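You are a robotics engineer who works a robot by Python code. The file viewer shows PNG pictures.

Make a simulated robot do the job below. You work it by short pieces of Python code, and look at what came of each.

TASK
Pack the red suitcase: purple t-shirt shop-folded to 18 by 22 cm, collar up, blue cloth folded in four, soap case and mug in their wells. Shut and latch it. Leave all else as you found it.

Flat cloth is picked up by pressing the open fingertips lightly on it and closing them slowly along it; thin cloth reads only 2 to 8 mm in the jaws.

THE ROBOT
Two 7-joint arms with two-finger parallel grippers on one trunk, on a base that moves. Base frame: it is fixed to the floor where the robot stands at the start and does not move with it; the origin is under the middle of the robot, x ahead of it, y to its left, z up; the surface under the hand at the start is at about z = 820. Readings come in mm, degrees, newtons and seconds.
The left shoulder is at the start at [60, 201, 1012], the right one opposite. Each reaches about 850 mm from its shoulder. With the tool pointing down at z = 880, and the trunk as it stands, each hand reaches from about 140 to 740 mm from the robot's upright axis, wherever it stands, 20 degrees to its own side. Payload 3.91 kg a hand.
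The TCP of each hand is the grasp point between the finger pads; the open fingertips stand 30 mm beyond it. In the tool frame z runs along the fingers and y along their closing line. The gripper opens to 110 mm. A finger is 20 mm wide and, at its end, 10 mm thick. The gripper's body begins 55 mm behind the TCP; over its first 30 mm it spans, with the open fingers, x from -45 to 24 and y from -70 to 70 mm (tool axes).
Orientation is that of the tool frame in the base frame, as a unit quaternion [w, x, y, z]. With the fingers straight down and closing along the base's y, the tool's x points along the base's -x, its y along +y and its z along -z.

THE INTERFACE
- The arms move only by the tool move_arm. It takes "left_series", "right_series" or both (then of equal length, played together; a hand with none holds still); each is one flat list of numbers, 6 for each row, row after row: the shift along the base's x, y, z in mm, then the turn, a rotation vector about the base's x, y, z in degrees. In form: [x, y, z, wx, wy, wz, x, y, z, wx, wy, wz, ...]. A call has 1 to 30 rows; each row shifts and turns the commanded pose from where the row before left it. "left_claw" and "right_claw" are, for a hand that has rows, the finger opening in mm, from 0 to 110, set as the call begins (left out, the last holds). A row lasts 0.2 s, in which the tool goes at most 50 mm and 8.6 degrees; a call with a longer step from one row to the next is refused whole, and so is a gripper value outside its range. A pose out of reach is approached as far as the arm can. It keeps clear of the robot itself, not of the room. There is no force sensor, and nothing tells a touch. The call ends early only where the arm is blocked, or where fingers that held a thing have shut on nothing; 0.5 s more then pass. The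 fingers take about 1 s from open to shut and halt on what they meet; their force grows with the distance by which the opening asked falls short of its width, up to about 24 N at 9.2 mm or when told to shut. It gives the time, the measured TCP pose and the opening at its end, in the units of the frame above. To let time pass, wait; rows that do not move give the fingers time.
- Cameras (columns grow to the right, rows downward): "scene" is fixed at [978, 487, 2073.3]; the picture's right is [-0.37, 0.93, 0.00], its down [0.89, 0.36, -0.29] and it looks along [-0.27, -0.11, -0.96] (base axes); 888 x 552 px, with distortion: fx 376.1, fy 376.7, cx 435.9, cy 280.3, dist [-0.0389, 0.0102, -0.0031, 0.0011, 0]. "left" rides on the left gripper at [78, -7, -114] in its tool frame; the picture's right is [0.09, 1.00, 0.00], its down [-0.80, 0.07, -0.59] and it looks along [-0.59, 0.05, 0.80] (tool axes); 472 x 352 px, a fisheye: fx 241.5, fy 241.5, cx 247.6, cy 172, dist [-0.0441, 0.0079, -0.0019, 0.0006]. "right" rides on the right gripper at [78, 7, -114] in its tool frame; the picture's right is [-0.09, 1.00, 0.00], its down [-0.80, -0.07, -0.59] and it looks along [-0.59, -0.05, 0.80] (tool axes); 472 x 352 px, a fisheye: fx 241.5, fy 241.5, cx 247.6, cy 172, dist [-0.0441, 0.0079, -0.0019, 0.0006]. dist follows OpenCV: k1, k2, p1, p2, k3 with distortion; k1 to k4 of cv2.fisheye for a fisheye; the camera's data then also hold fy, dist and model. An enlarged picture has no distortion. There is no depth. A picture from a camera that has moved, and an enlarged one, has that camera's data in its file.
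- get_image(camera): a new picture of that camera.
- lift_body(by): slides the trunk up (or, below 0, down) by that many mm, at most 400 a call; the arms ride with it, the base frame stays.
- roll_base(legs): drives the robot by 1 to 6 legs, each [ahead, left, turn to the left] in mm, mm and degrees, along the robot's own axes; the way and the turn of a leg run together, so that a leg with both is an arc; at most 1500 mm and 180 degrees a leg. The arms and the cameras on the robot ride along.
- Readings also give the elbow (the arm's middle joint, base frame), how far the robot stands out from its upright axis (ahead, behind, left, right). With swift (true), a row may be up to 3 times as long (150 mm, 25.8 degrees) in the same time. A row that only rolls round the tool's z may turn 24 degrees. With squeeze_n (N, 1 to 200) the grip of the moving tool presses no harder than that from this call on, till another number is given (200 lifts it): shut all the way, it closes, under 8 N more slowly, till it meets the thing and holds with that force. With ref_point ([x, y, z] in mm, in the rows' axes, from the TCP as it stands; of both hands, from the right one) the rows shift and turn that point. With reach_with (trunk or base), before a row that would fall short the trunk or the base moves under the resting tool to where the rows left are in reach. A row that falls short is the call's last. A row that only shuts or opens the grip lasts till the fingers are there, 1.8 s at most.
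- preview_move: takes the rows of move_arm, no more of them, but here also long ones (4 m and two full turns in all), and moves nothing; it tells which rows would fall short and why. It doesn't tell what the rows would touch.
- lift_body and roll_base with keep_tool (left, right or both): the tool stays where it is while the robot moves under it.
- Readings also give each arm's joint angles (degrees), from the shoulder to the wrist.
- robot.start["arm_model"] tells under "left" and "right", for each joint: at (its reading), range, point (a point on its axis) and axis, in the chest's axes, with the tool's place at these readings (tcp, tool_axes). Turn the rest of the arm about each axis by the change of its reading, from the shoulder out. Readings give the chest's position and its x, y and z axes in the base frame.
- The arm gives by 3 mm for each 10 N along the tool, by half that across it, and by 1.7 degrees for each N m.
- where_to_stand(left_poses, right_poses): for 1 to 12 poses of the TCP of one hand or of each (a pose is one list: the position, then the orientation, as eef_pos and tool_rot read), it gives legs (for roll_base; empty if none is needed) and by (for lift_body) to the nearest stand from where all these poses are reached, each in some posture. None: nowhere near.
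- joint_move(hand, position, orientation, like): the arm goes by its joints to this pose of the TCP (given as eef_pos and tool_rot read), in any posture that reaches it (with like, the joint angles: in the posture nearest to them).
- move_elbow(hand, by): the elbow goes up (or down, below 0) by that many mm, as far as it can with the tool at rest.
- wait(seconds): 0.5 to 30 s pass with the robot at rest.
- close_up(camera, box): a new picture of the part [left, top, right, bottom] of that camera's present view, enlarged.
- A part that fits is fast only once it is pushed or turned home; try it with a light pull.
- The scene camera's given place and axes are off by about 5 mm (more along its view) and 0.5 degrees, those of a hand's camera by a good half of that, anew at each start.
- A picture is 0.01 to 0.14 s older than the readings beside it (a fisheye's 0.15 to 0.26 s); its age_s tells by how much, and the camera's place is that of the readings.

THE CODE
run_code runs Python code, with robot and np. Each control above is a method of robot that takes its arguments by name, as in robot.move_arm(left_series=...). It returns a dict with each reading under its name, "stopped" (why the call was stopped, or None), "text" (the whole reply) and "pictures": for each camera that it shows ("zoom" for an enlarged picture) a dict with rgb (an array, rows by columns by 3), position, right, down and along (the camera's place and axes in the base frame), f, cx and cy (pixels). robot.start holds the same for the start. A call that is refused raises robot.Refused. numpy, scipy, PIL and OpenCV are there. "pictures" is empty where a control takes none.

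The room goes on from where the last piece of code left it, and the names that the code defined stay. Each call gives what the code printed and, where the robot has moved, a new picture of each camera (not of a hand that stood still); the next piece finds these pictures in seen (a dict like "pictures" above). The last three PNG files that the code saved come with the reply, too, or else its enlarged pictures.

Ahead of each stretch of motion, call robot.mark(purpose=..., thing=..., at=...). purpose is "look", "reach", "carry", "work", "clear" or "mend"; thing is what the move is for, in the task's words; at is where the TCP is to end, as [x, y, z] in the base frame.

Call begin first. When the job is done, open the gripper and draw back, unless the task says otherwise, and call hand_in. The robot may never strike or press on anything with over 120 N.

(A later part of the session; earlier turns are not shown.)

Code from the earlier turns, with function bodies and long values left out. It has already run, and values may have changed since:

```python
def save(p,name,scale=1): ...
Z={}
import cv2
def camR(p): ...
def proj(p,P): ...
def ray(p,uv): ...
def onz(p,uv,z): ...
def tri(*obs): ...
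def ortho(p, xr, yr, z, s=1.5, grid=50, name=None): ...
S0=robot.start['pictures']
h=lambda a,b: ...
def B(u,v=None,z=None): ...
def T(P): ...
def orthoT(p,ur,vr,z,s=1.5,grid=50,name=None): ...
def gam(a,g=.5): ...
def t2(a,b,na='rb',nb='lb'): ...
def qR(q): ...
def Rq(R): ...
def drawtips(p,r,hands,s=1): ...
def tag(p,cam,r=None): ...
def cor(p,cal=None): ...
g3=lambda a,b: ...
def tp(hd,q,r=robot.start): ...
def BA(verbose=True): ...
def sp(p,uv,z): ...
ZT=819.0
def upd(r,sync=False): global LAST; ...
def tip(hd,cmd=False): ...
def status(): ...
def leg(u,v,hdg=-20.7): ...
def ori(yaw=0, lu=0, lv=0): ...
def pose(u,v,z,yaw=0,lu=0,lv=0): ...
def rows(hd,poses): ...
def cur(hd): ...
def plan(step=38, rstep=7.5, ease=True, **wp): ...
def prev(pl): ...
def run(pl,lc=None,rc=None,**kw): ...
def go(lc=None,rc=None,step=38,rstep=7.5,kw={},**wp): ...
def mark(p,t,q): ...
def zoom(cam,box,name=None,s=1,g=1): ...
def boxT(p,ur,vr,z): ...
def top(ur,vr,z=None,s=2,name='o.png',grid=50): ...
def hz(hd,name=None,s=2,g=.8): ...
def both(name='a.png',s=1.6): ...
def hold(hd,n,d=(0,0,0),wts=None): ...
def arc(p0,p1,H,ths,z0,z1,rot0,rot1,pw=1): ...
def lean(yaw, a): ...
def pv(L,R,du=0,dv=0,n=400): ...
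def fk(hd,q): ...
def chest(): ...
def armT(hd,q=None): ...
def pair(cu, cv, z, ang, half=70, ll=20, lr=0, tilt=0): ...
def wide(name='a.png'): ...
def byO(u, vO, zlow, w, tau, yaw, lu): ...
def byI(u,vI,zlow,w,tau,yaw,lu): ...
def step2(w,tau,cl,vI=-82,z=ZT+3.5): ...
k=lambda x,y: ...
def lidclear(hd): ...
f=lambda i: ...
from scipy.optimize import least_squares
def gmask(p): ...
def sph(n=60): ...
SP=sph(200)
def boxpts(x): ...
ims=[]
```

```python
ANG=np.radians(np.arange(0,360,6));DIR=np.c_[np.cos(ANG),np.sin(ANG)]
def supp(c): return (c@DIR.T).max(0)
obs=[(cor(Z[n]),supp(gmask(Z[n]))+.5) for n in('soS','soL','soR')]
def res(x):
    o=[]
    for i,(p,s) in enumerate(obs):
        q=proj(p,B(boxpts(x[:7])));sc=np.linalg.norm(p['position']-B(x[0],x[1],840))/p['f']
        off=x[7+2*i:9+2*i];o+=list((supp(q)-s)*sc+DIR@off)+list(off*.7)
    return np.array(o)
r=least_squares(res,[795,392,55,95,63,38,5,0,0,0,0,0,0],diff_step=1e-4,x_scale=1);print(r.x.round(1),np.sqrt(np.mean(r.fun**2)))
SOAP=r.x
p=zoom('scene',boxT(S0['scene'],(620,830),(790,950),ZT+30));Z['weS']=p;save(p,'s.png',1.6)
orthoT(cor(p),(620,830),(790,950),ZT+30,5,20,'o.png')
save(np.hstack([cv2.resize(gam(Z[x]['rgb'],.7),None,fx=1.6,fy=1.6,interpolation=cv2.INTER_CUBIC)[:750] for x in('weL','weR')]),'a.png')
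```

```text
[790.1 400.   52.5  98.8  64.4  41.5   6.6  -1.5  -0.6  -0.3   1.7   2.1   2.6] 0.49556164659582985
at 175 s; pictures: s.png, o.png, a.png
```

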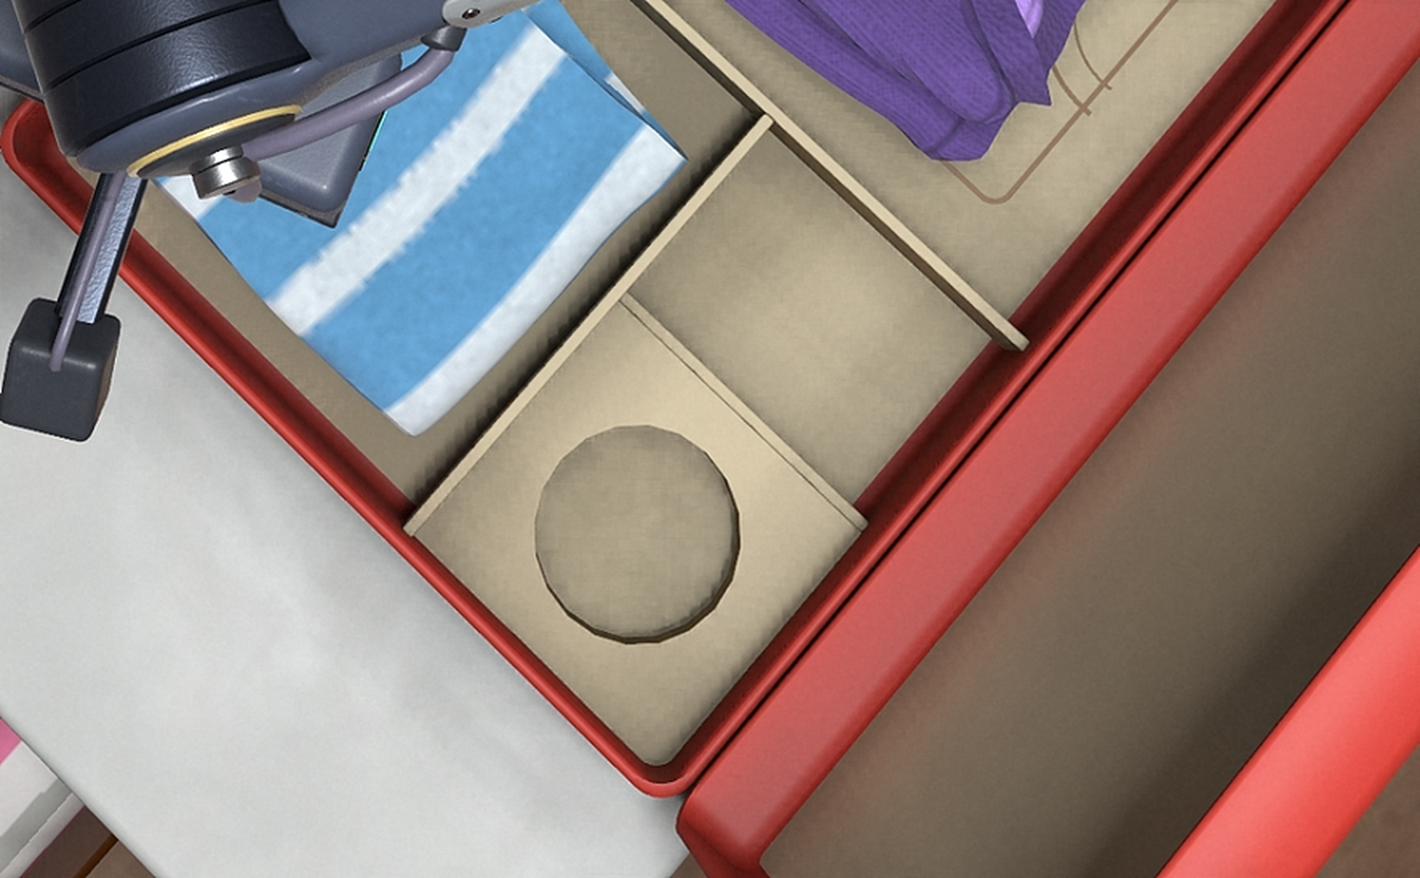

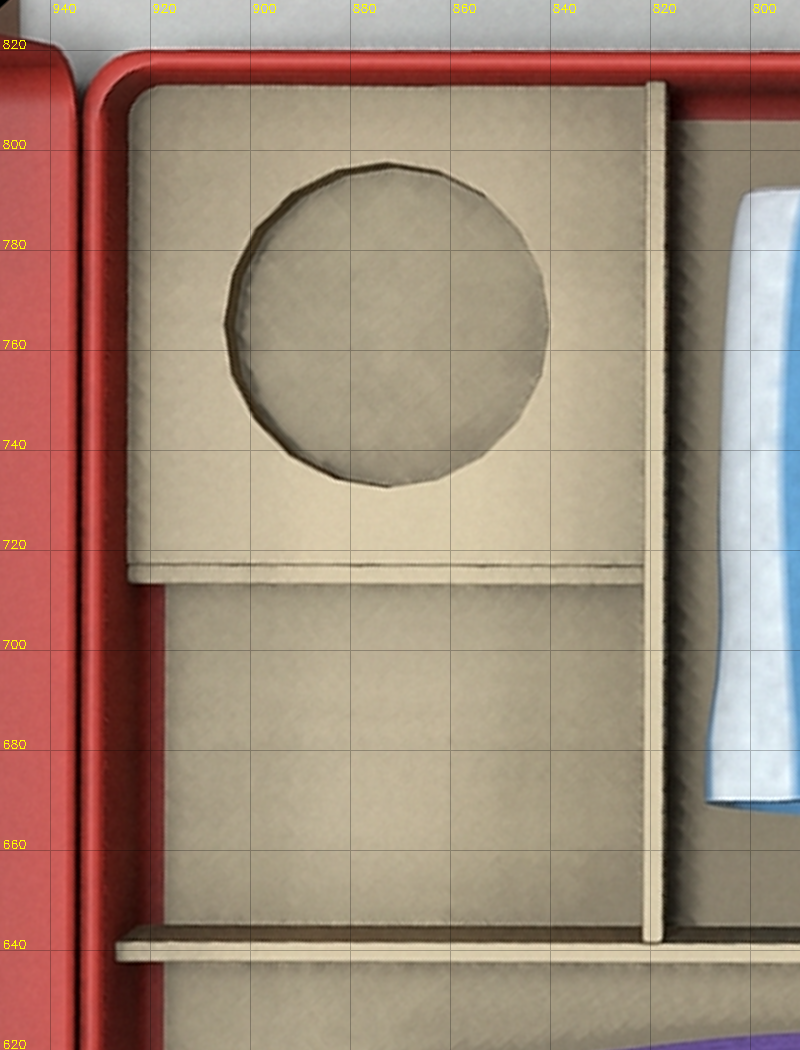

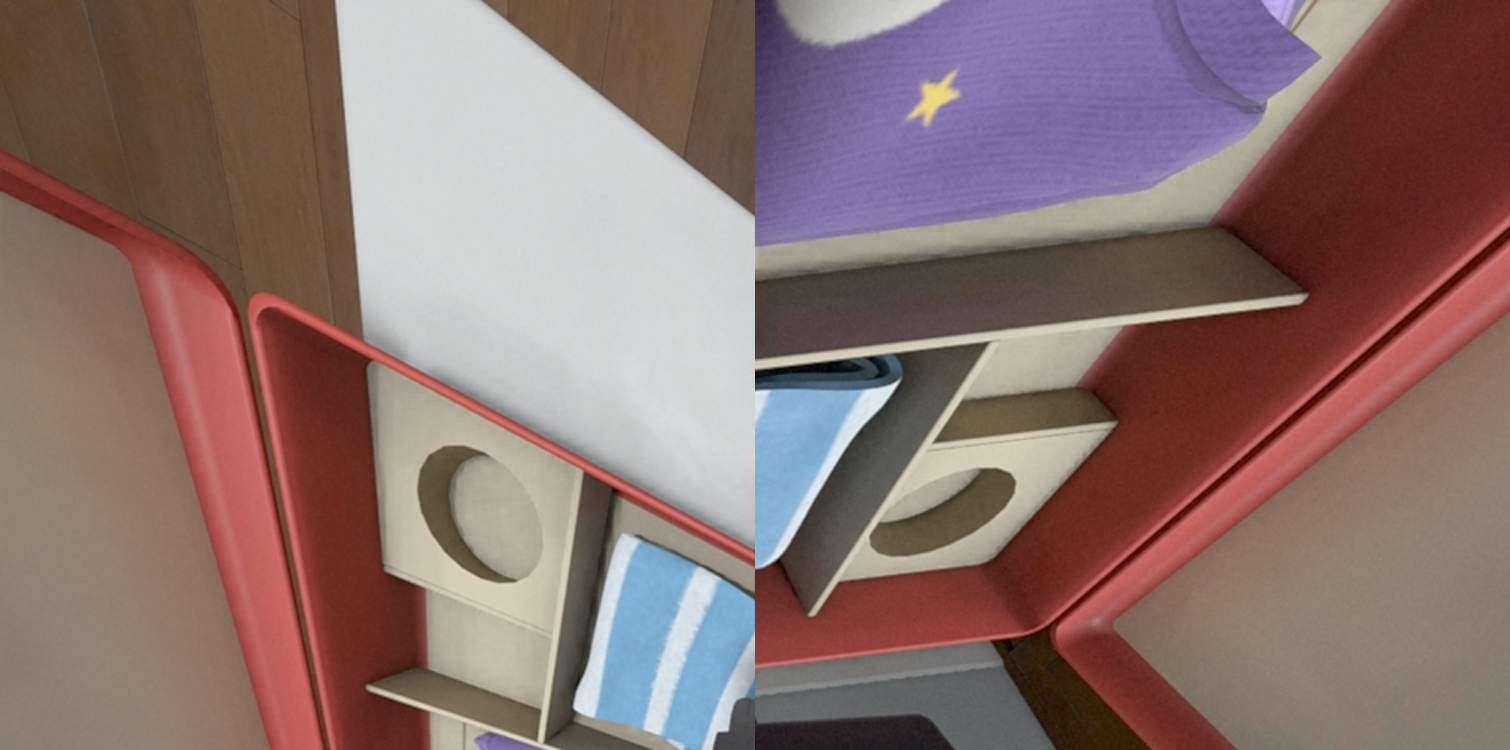

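```python
pS,pL,pR=cor(Z['weS']),cor(Z['weL']),cor(Z['weR'])
def t3(n,s=None,l=None,r=None):
    o=[]
    if s:o.append((pS,k(*s)))
    if l:o.append((pL,k(*l)))
    if r:o.append((pR,k(r[0]-755,r[1])))
    X,e=tri(*o);print(n,T(X).round(1),e)
t3('plate corner hinge',(862,529),(385,570),(1116,423))
t3('div hinge end',(1022,350),(367,686),(1306,301))
t3('div junction',(772,121),(546,738),(998,343))
t3('div2 far end',(413,535),None,(818,614))
t3('plate/div',(624,294),(551,637),None)
t3('floor div hinge',(991,343),(414,668),None)
t3('plate foot',None,None or (427,587),(1087,388))
orthoT(pL,(620,830),(790,950),ZT+28,5,20,'a.png');orthoT(pR,(620,830),(790,950),ZT+28,5,20,'b.png')
```

```text
plate corner hinge [714.3 924.5 850.7] [2.3, 1.0, 1.6]
div hinge end [642.  925.1 871.1] [1.5, 0.3, 1.7]
div junction [644.3 820.4 868.6] [0.7, 3.2, 2.8]
div2 far end [810.6 822.  871.2] [1.8, 1.8]
plate/div [716.6 823.  863.2] [2.6, 2.6]
floor div hinge [646.6 919.5 839.6] [0.9, 0.9]
plate foot [705.8 915.5 834.3] [1.6, 1.6]
at 175 s; pictures: a.png, b.png
```

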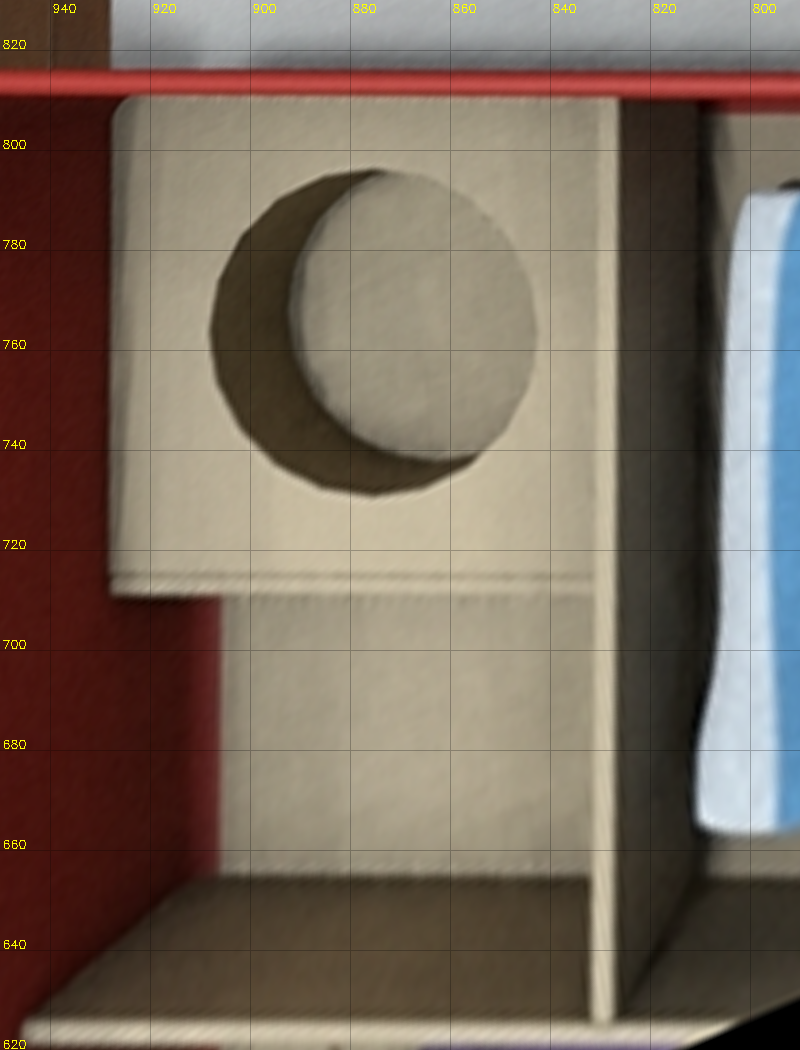

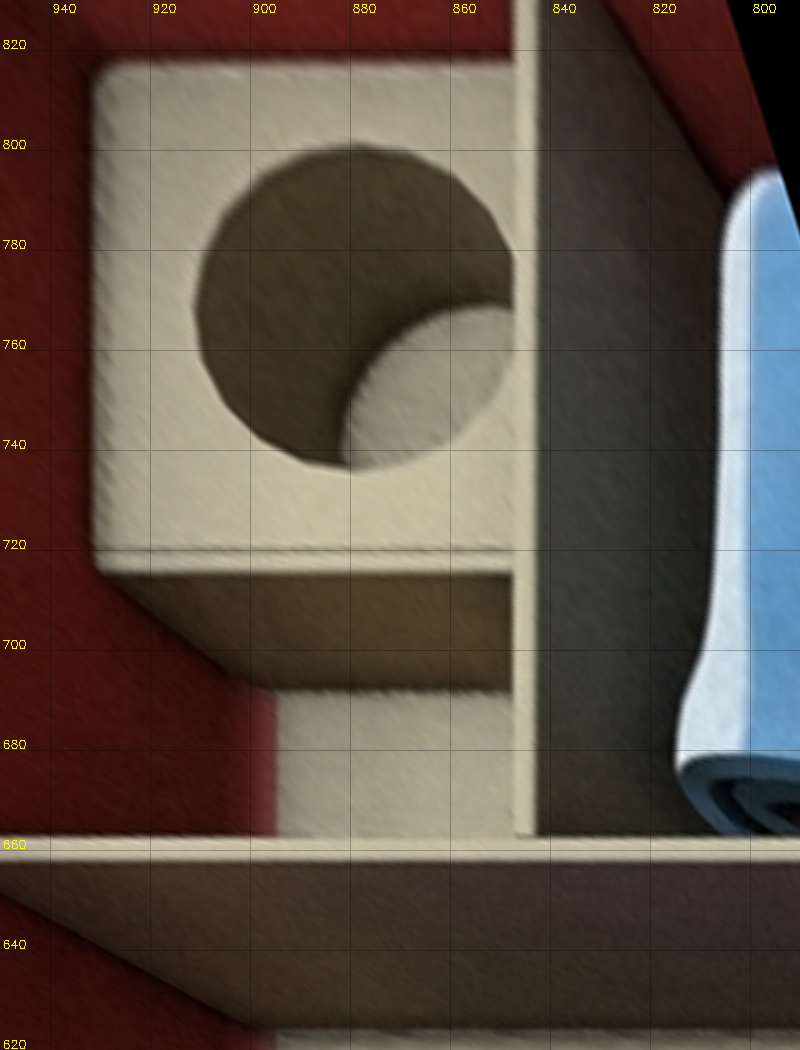

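```python
for a in (10,15,20,25):
    ya=52.5;lu,lv=-a*np.cos(np.radians(ya)),-a*np.sin(np.radians(ya))
    print(a);pv([[600,700,1000,-90,0,0],[430,780,1010,-25,-10,0],[370,830,1000,0,-20,0],[370,830,1000,0,-20,0],[370,830,1000,0,-20,0],[370,830,1000,0,-20,0]],
       [[700,470,960,30,-10,-8],[790,400,900,ya,lu,lv],[790,400,848,ya,lu,lv],[700,600,970,70,-a*.3,-a*.9],[678,873,950,90,0,-a],[678,873,872,90,0,-a]],n=500)
```

```text
10
left hand would fall short: row 3, 4, 5, 6 (row 3: the arm would meet the robot's body; short by 19.0 mm and 6.0 degrees; the last pose is in reach with the trunk moved by -50.0 mm; with reach_with the robot looks for a place from which the rows are in reach)
15
left hand would fall short: row 3, 4, 5, 6 (row 3: the arm would meet the robot's body; short by 19.0 mm and 6.0 degrees; the last pose is in reach with the trunk moved by -50.0 mm; with reach_with the robot looks for a place from which the rows are in reach)
20
left hand would fall short: row 3, 4, 5, 6 (row 3: the arm would meet the robot's body; short by 19.0 mm and 6.0 degrees; the last pose is in reach with the trunk moved by -50.0 mm; with reach_with the robot looks for a place from which the rows are in reach)
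25
left hand would fall short: row 3, 4, 5, 6 (row 3: the arm would meet the robot's body; short by 19.0 mm and 6.0 degrees; the last pose is in reach with the trunk moved by -50.0 mm; with reach_with the robot looks for a place from which the rows are in reach)
at 175 s; pictures: scene
```

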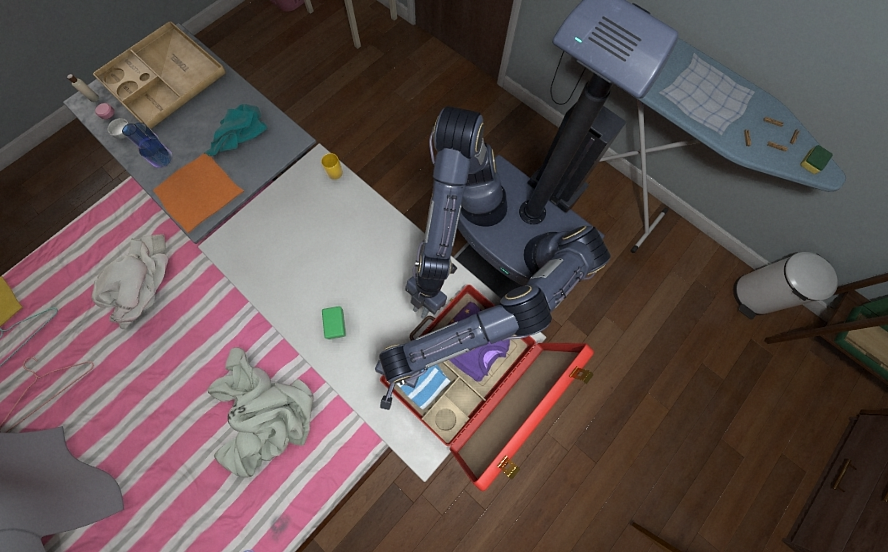

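```python
for Lr,a in (([410,830,1000,0,-10,0],0),([430,830,990,0,-15,0],5),([400,820,960,0,-10,0],10),([430,840,980,0,-20,0],10)):
    ya=52.5;lu,lv=-a*np.cos(np.radians(ya)),-a*np.sin(np.radians(ya))
    print(a,Lr);pv([[600,700,1000,-90,0,0],[480,780,1000,-25,-5,0]]+[Lr]*4,
       [[700,470,960,30,-10,-8],[790,400,900,ya,lu,lv],[790,400,848,ya,lu,lv],[700,600,970,70,-a*.3,-a*.9],[678,873,950,90,0,-a],[678,873,872,90,0,-a]],n=300)
```

```text
0 [410, 830, 1000, 0, -10, 0]
right hand would fall short: row 5, 6 (row 5: joint 4 at its end (1 is at the shoulder); short by 32.0 mm and 2.0 degrees; no clear posture reaches the last pose from here; it does with the base 100.0 mm ahead and 0.0 to the left; it does with the tool turned by [-11.0, -28.0, 0.0] degrees about the
5 [430, 830, 990, 0, -15, 0]
right hand would fall short: row 5 (row 5: joint 4 at its end (1 is at the shoulder); short by 9.0 mm and 1.0 degrees; another posture of the arm reaches the last pose; with reach_with the robot looks for a place from which the rows are in reach)
10 [400, 820, 960, 0, -10, 0]
every row is in reach
10 [430, 840, 980, 0, -20, 0]
every row is in reach
at 175 s; pictures: scene
```

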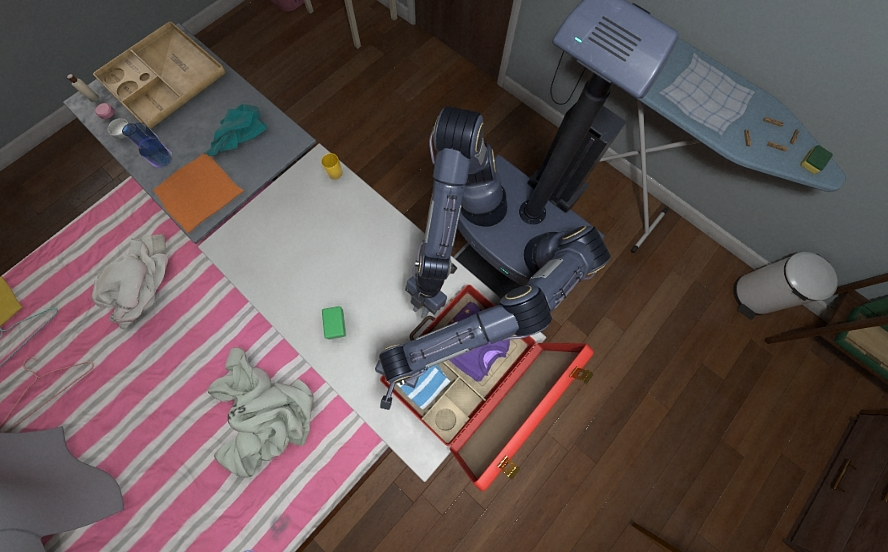

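```python
lidclear('left')
a=15;ya=52.5;SL=[-a*np.cos(np.radians(ya)),-a*np.sin(np.radians(ya))]
pv([[600,690,990,-90,0,0],[480,720,990,-30,-5,0]]+[[420,770,980,0,-15,0]]*4,
       [[700,470,960,30,-10,-8],[790,400,900,ya,*SL],[790,400,848,ya,*SL],[700,600,970,70,-a*.3,-a*.9],[678,873,950,90,0,-a],[678,873,872,90,0,-a]],n=300)
pl=plan(left=[[620,685,985,-95,-5,0],[490,720,985,-35,-10,0],[420,770,980,0,-15,0]],right=[[680,500,960,22,-15,-8],[760,420,930,43,-11,-11],[787,396,885,ya,*SL]])
r=prev(pl)
if 'every row' in r['text']:
    mark('reach','soap case',[787,396,885]);run(pl,None,88);status();lidclear('left')
    Z['so2']=zoom('right',[110,60,390,270],'z.png',2)
```

```text
left elbow [ 469.4  828.  1264.2] axis-to-lid min 161 at [ 361.6  835.4 1205.5]
every row is in reach
23 rows: every row is in reach
t 179.8 stopped None
left tip [419.9 769.5 979.9] cmd [420. 770. 980.] dR 0.2 w 19.7 q [-68.7, 10.5, -41.0, 139.4, -34.0, 33.1, 54.9]
right tip [786.6 396.4 884.2] cmd [787. 396. 885.] dR 0.1 w 88.1 q [11.9, 61.8, 8.6, 51.0, -16.5, 58.2, -55.3]
base [113.2 647.7] -21.0 chest z 1102.7
left elbow [ 195.4  907.8 1434.9] axis-to-lid min 182 at [ 410.5  769.2 1009.4]
at 180 s; pictures: scene, right, left, z.png
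```

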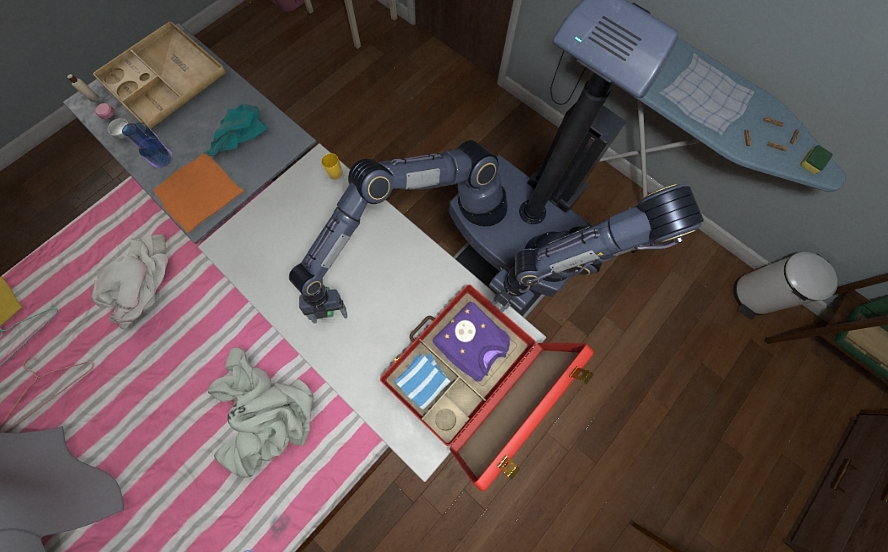

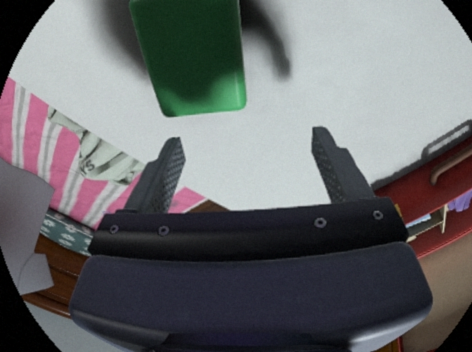

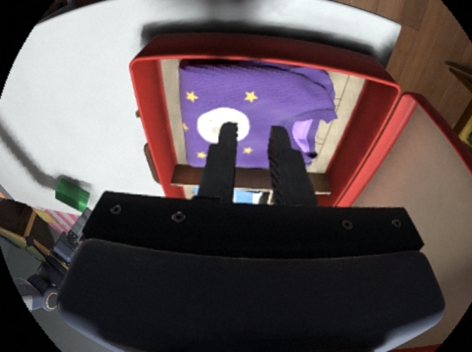

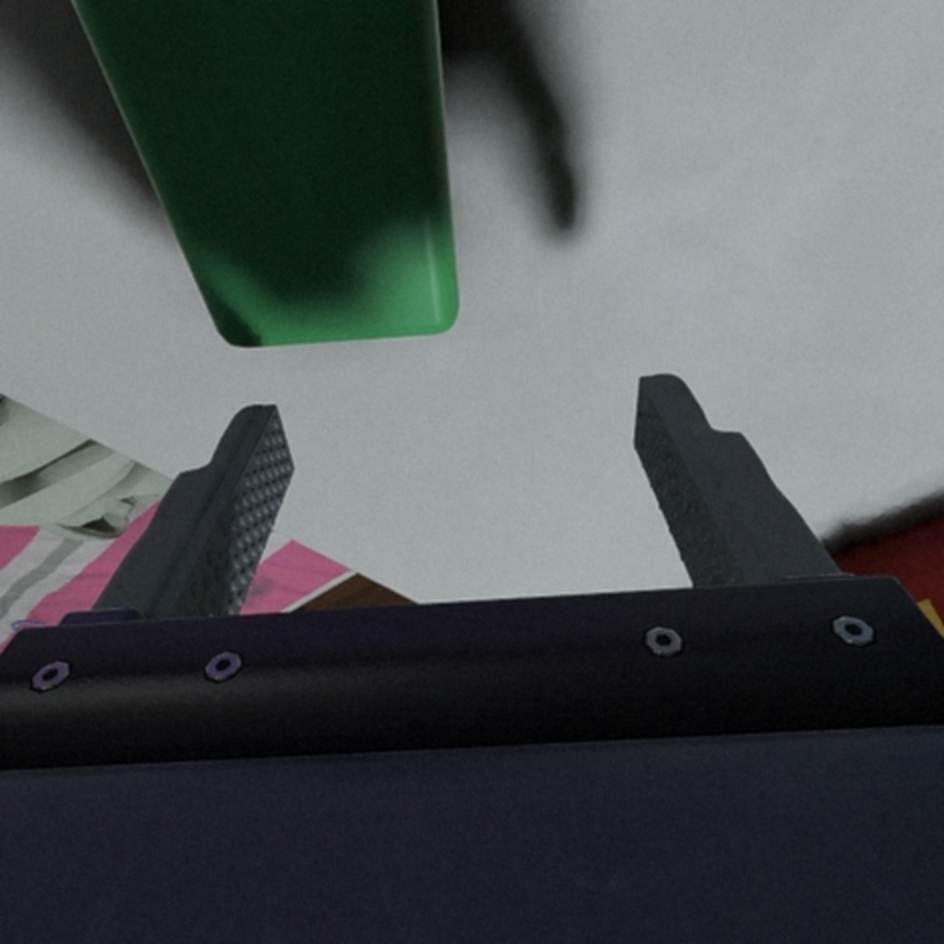

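```python
p=top((700,900),(280,520),ZT+40,4,'o.png',20)
pr=zoom('right',[60,0,330,200]);Z['so3']=pr
orthoT(cor(pr),(700,900),(280,520),ZT+38,4,20,'a.png')
pl_=zoom('left',[20,150,130,250]);Z['so4']=pl_;save(gam(pl_['rgb'],.7),'b.png',1.5)
print(T(pr['position']),T(cor(pr)['position']),T(pr['along']))
```

```text
[ 712.8  310.6 1001.5] [ 710.7  310.1 1001.1] [ 0.5  0.6 -0.6]
at 180 s; pictures: o.png, a.png, b.png
```

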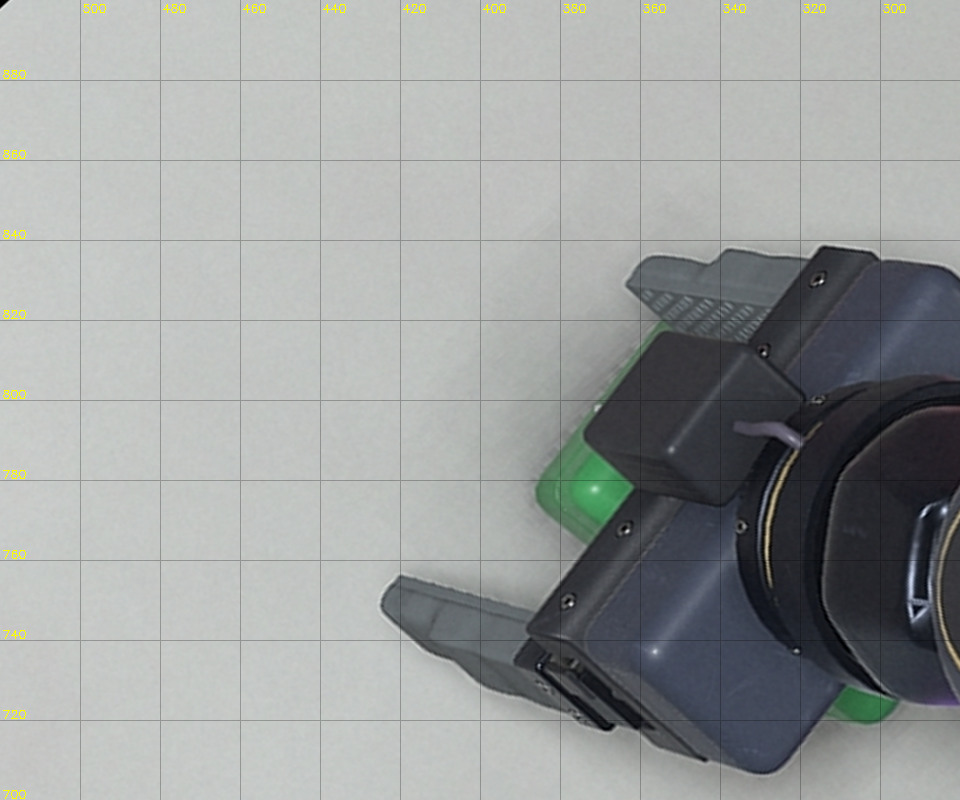

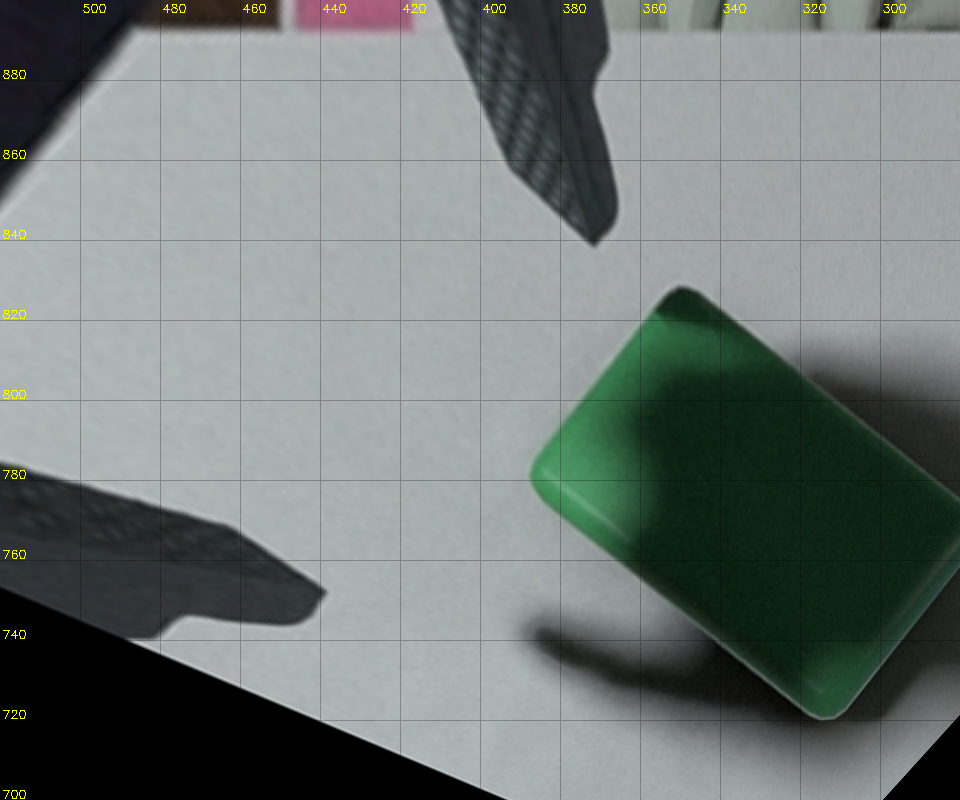

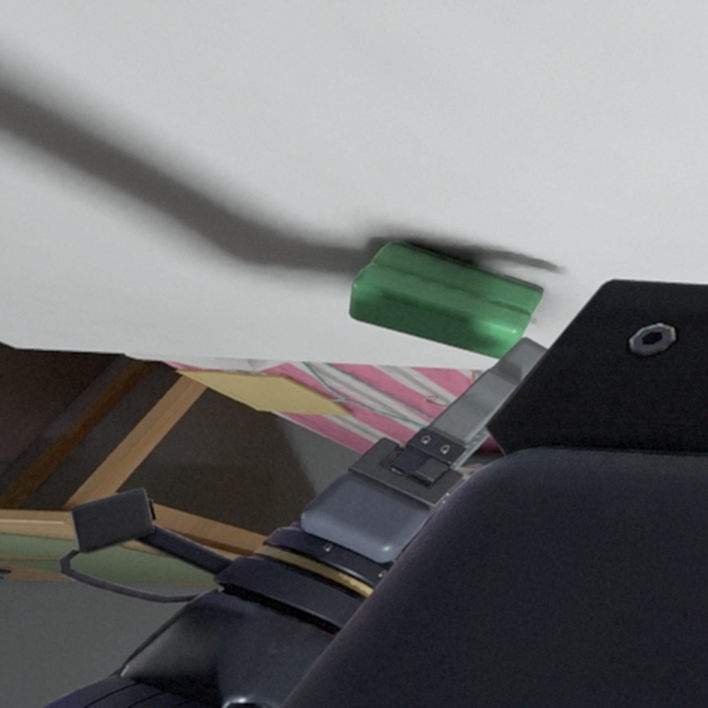

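```python
def gmask2(p,t=.12):
    a=cv2.GaussianBlur(p['rgb'],(0,0),1).astype(float);g=a[...,1]-(a[...,0]+a[...,2])/2
    m=(g/(a.sum(2)/3+20)>t).astype(np.uint8)
    m=cv2.morphologyEx(m,cv2.MORPH_OPEN,np.ones((3,3),np.uint8))
    return max(cv2.findContours(m,cv2.RETR_EXTERNAL,cv2.CHAIN_APPROX_NONE)[0],key=cv2.contourArea)[:,0].astype(float)
pr=robot.get_image(camera='right')['pictures']['right'];pr=tag(pr,'right')
c=gmask2(pr);print(c.min(0),c.max(0))
pz=zoom('right',[90,0,290,150]);Z['so5']=pz
orthoT(cor(pr),(700,850),(250,410),ZT+37,6,20,'a.png')
p=top((340,950),(-180,1050),ZT+20,1.2,'o.png',100)
im=pz['rgb'].copy();cz=gmask2(pz);cv2.polylines(im,[cz.astype(np.int32)],True,(255,0,0),1);save(gam(im,.6),'b.png',2)
```

```text
[128.   0.] [246. 116.]
at 180 s; pictures: a.png, o.png, b.png
```

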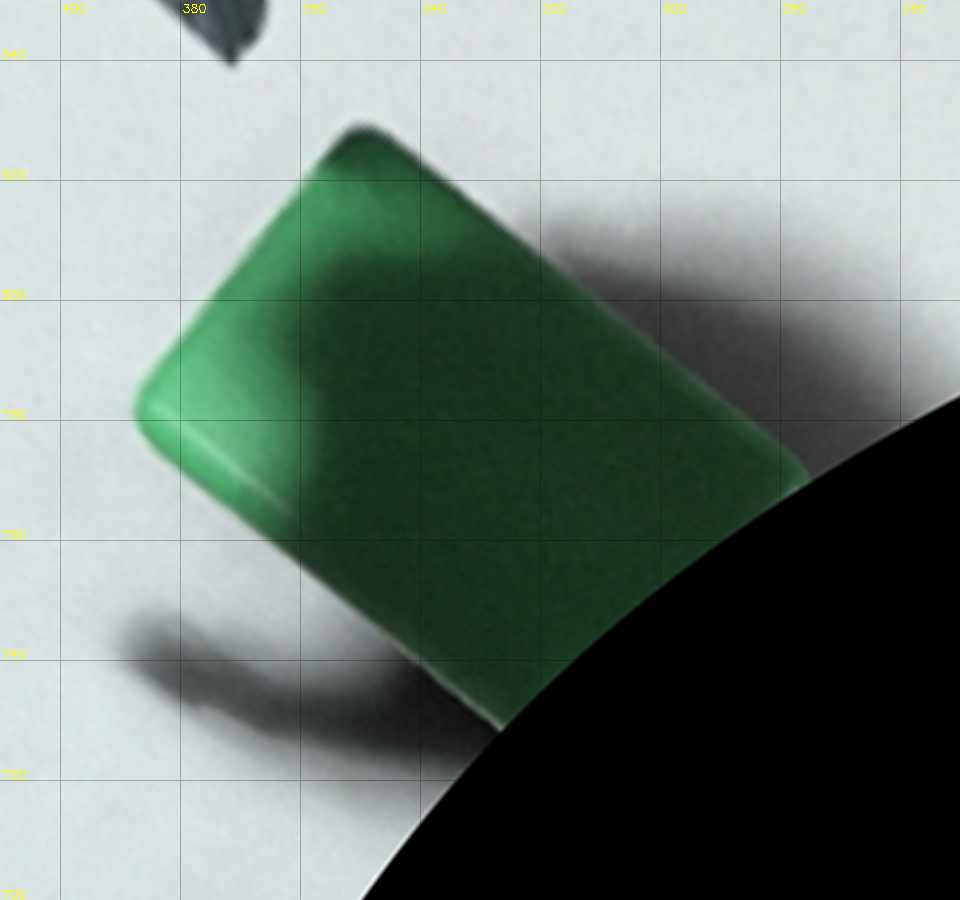

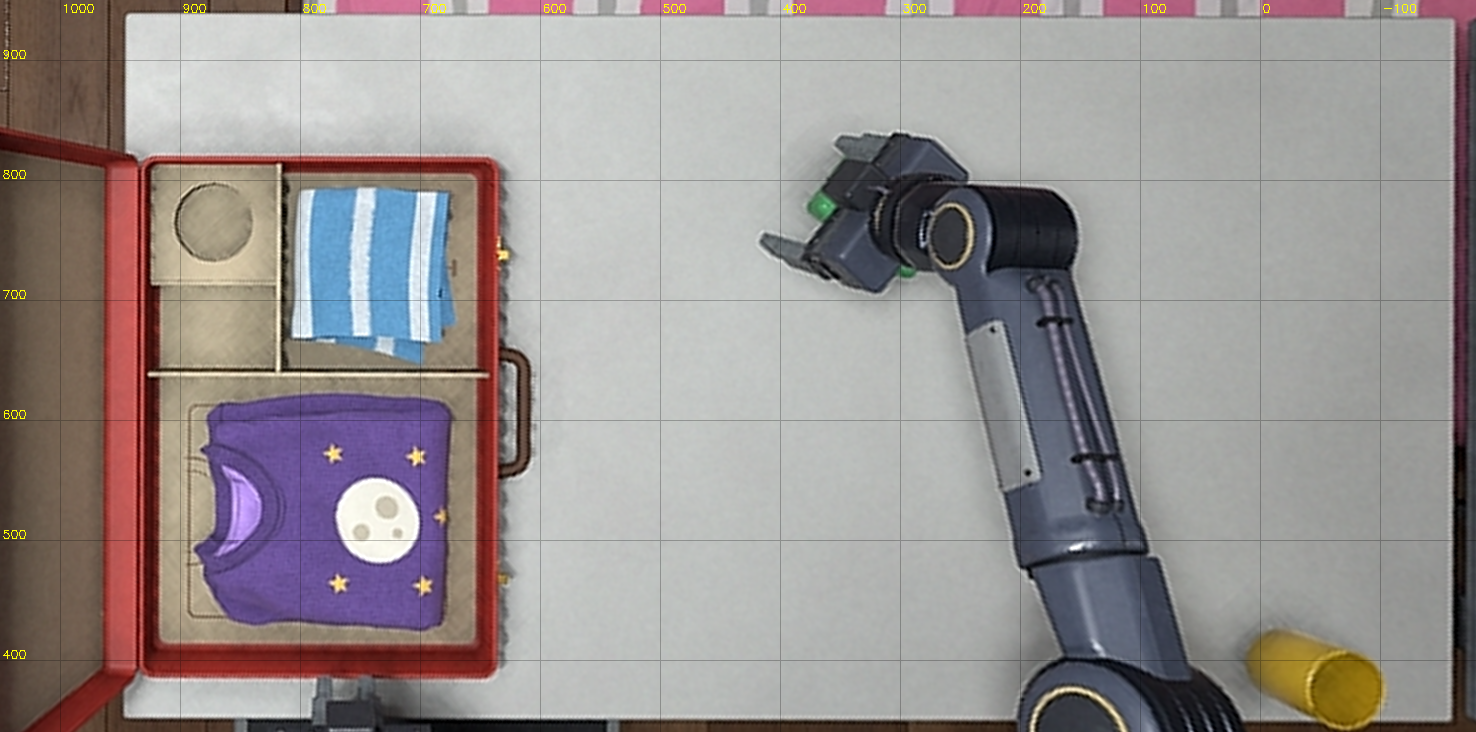

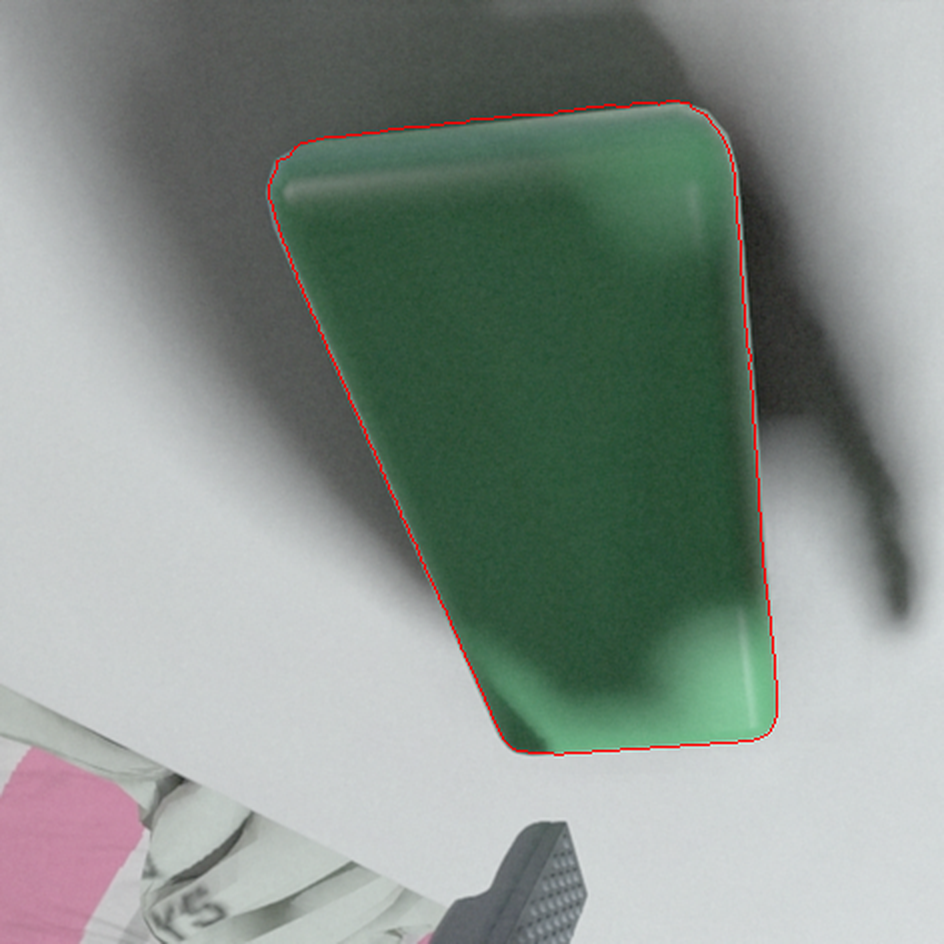

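```python
def fit1(obs,x0,free):
    x0=np.array(x0,float)
    def res(y):
        x=x0.copy();x[free]=y;o=[]
        for p,s in obs:
            q=proj(p,B(boxpts(x)));sc=np.linalg.norm(p['position']-B(x[0],x[1],840))/p['f'];o+=list((supp(q)-s)*sc)
        return np.array(o)
    r=least_squares(res,x0[free],diff_step=1e-4);x=x0.copy();x[free]=r.x;print(x.round(1),np.sqrt(np.mean(r.fun**2)).round(2));return x
ob=[(cor(pz),supp(cz)+.5)]
x1=fit1(ob,[773,332,52,98.8,64.4,41.5,6.6],[0,1,2])
x2=fit1(ob,[773,332,52,98.8,64.4,41.5,6.6],[0,1,2,3,4,6])
x3=fit1(ob,[773,332,52,98.8,64.4,39.5,6.6],[0,1,2,3,4,6])
x4=fit1([(pz,supp(cz)+.5)],[773,332,52,98.8,64.4,41.5,6.6],[0,1,2,3,4,6])
```

```text
[775.2 331.1  51.4  98.8  64.4  41.5   6.6] 0.93
[776.3 331.8  51.6 102.5  67.1  41.5   9.4] 0.65
[777.1 332.2  51.6 103.9  68.   39.5   9.4] 0.59
[779.  333.2  51.4 103.1  67.4  41.5   9.4] 0.67
at 180 s; pictures: none, as the robot has not moved
```

```python
def rb(L_,W_,z0,z1,rc,r0,r1):
    o=[];th=np.radians(np.arange(0,91,10));ph=np.radians(np.arange(0,91,15))
    for i in(-1,1):
      for j in(-1,1):
        for t in th:
          for f in ph:
            for z,r,s in((z0,r0,1),(z1,r1,-1)):
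              rr=rc-r+r*np.cos(f);o.append([i*(L_/2-rc+rr*np.cos(t)),j*(W_/2-rc+rr*np.sin(t)),z+s*(r-r*np.sin(f))])
    return np.array(o)
def soapm(g):
    L_,W_,H_,rc,r1,d,r0=g
    return np.vstack([rb(L_,W_,H_*.5,H_,rc,0,r1),rb(L_-2*d,W_-2*d,0,H_*.5,rc-d,r0,0)])
def put(P,u,v,a,z=819.6):
    c,s=np.cos(np.radians(a)),np.sin(np.radians(a));return np.c_[u+c*P[:,0]-s*P[:,1],v+s*P[:,0]+c*P[:,1],z+P[:,2]]
ob4=[(cor(Z[n]),supp(gmask2(Z[n]))+.5) for n in('soS','soL','soR')]+ob
def res(x):
    M=soapm(x[:7]);o=[]
    for i,(p,s) in enumerate(ob4):
        u,v,a=x[7:10] if i<3 else x[10:13]
        q=proj(p,B(put(M,u,v,a)));sc=np.linalg.norm(p['position']-B(u,v,840))/p['f']
        if i<3: off=x[13+2*i:15+2*i];o+=list((supp(q)-s)*sc+DIR@off)+list(off*.3)
        else: o+=list((supp(q)-s)*sc*.7)
    return np.array(o+[(x[6]-3)*.3])
r=least_squares(res,[100,65,41,8,6,1,3,790,400,52,776,332,51.5,0.1,.1,.1,.1,.1,.1],diff_step=1e-3,max_nfev=40);print(r.x.round(1),np.sqrt(np.mean(r.fun**2)));SG=r.x[:7]
```

```text
[100.   65.6  41.9   7.5   7.1   1.5   5.4 789.7 400.1  52.6 774.9 331.5  51.6  -1.2   0.   -0.5   1.2   2.4   2.3] 0.2818410214996468
at 180 s; pictures: none, as the robot has not moved
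```

```python
ya=51.6;SL=[-15*np.cos(np.radians(ya)),-15*np.sin(np.radians(ya))]
g=[775.2,331.6,848.8,ya,*SL]
pl=plan(step=28,right=[[777.5,344,880,ya,*SL],[775.2,331.6,866,ya,*SL],g])
r=prev(pl)
if 'every row' in r['text']:
    mark('mend','soap case',g);run(pl,None,84);status()
    pz=zoom('right',[130,20,370,260]);Z['so6']=pz
    im=gam(pz['rgb'],.6).copy();q=proj(cor(pz),B(put(soapm(SG),775.2,331.6,ya)));cv2.polylines(im,[cv2.convexHull(q.astype(np.float32)).astype(np.int32)],True,(255,0,0),1);save(im,'b.png',2)
```

```text
5 rows: every row is in reach
t 181.1 stopped None
left tip [420.  769.1 979.8] cmd [420. 770. 980.] dR 0.2 w 19.7 q [-68.7, 10.6, -41.0, 139.3, -34.0, 33.1, 54.9]
right tip [774.4 332.  847.8] cmd [775.2 331.6 848.8] dR 0.5 w 84.1 q [19.2, 63.6, 9.1, 49.8, -15.9, 56.9, -62.2]
base [113.2 647.7] -21.0 chest z 1102.7
at 181 s; pictures: scene, right, b.png
```

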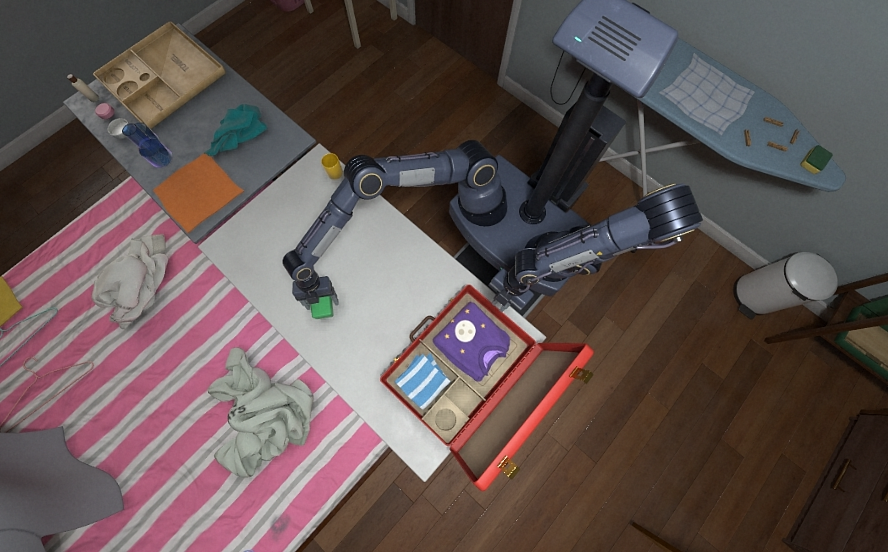

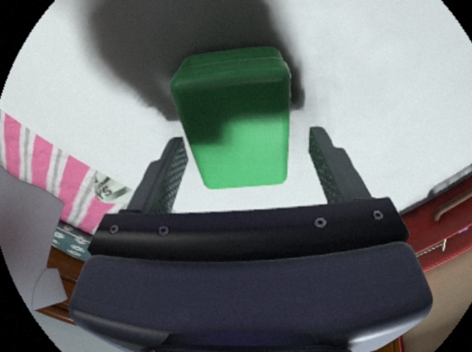

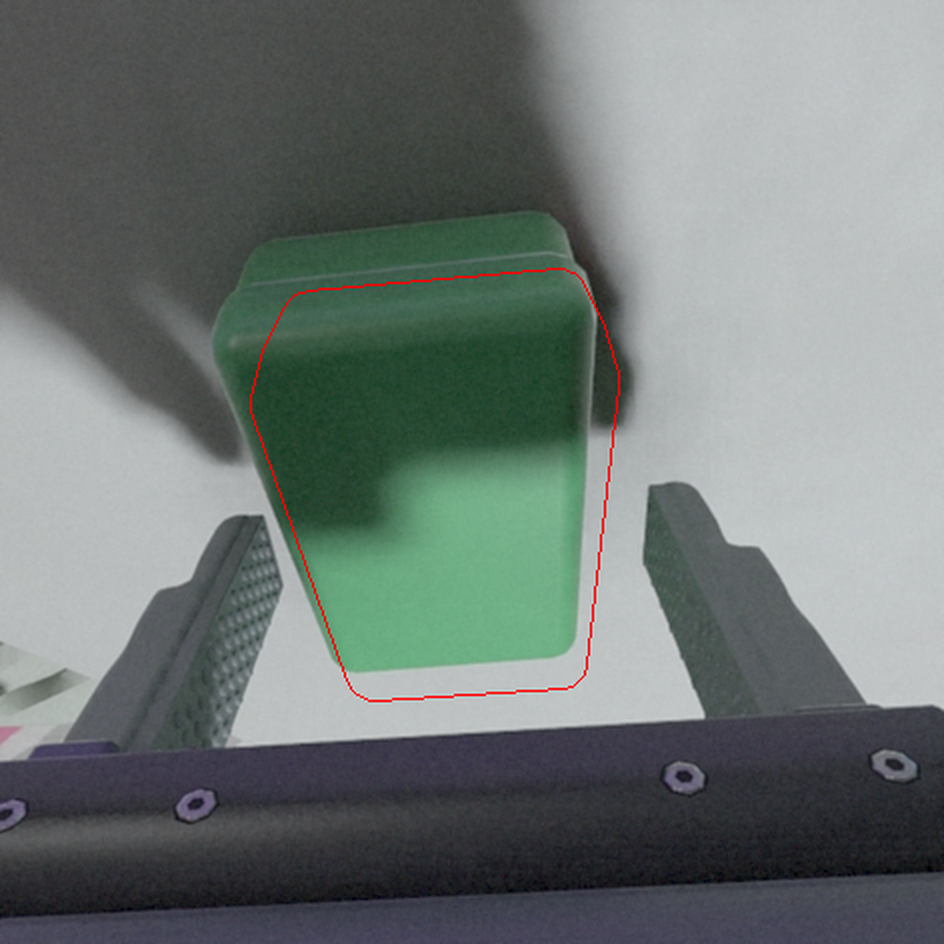

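```python
def fits(p,x0,zf=False):
    s=supp(gmask2(p))+.5;pc=cor(p);M=soapm(SG)
    def res(x):
        q=proj(pc,B(put(M,*x)));sc=np.linalg.norm(pc['position']-B(x[0],x[1],840))/pc['f'];return (supp(q)-s)*sc
    r=least_squares(res,x0,diff_step=1e-4);print(r.x.round(1),np.sqrt(np.mean(r.fun**2)).round(2));return r.x
x=fits(pz,[773,322,51.6])
p2=zoom('right',[130,20,370,260]);x=fits(p2,[773,322,51.6])
p=top((700,880),(240,420),ZT+38,5,'o.png',20)
```

```text
[771.1 320.3  52.3] 0.94
[771.1 320.3  52.3] 0.91
at 181 s; pictures: o.png
```

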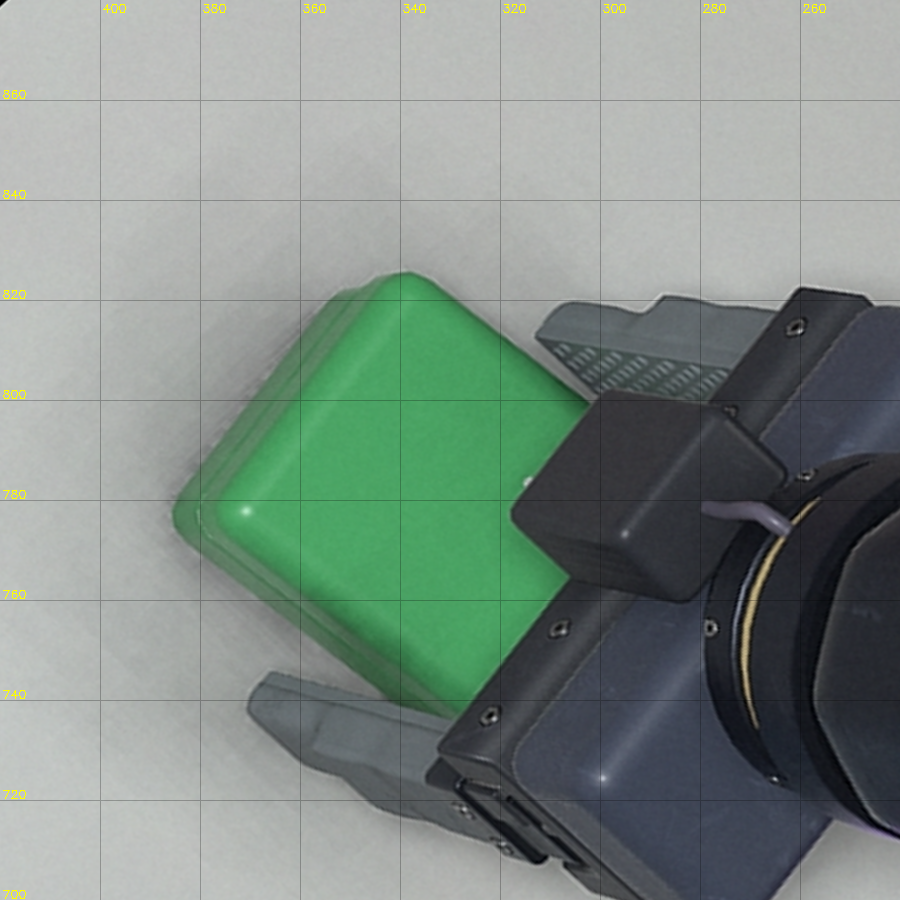

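```python
ya=52.2;SL=[-15*np.cos(np.radians(ya)),-15*np.sin(np.radians(ya))]
g=[772.0,320.6,849.6,ya,*SL]
mark('reach','soap case',g);go(step=8,right=[g]);status()
p2=zoom('right',[130,20,370,260]);x=fits(p2,[771,320,52])
if np.hypot(x[0]-771.1,x[1]-320.3)<2.5:
    r=run(dict(right=hold('right',4,(0,0,-.2))),None,50);status()
    p3=zoom('right',[130,20,370,260],'b.png',2,.6);x=fits(p3,[771,320,52]);Z['so7']=p3
```

```text
t 182.0 stopped None
left tip [419.9 769.1 979.8] cmd [420. 770. 980.] dR 0.2 w 19.7 q [-68.7, 10.6, -41.0, 139.3, -34.0, 33.1, 54.8]
right tip [772.  320.4 848.9] cmd [772.  320.6 849.6] dR 0.3 w 84.1 q [20.3, 63.3, 9.4, 49.3, -15.8, 57.6, -63.9]
base [113.2 647.7] -21.0 chest z 1102.7
[773.5 320.8  52.7] 0.83
t 183.3 stopped None
left tip [419.9 769.1 979.8] cmd [420. 770. 980.] dR 0.2 w 19.7 q [-68.7, 10.6, -41.0, 139.3, -34.0, 33.1, 54.8]
right tip [772.2 320.5 848.9] cmd [772.  320.6 849.4] dR 0.4 w 65.4 q [20.3, 63.4, 9.4, 49.1, -15.8, 57.8, -63.9]
base [113.2 647.7] -21.0 chest z 1102.7
[771.9 322.8  55.9] 2.64
at 183 s; pictures: scene, right, b.png
```

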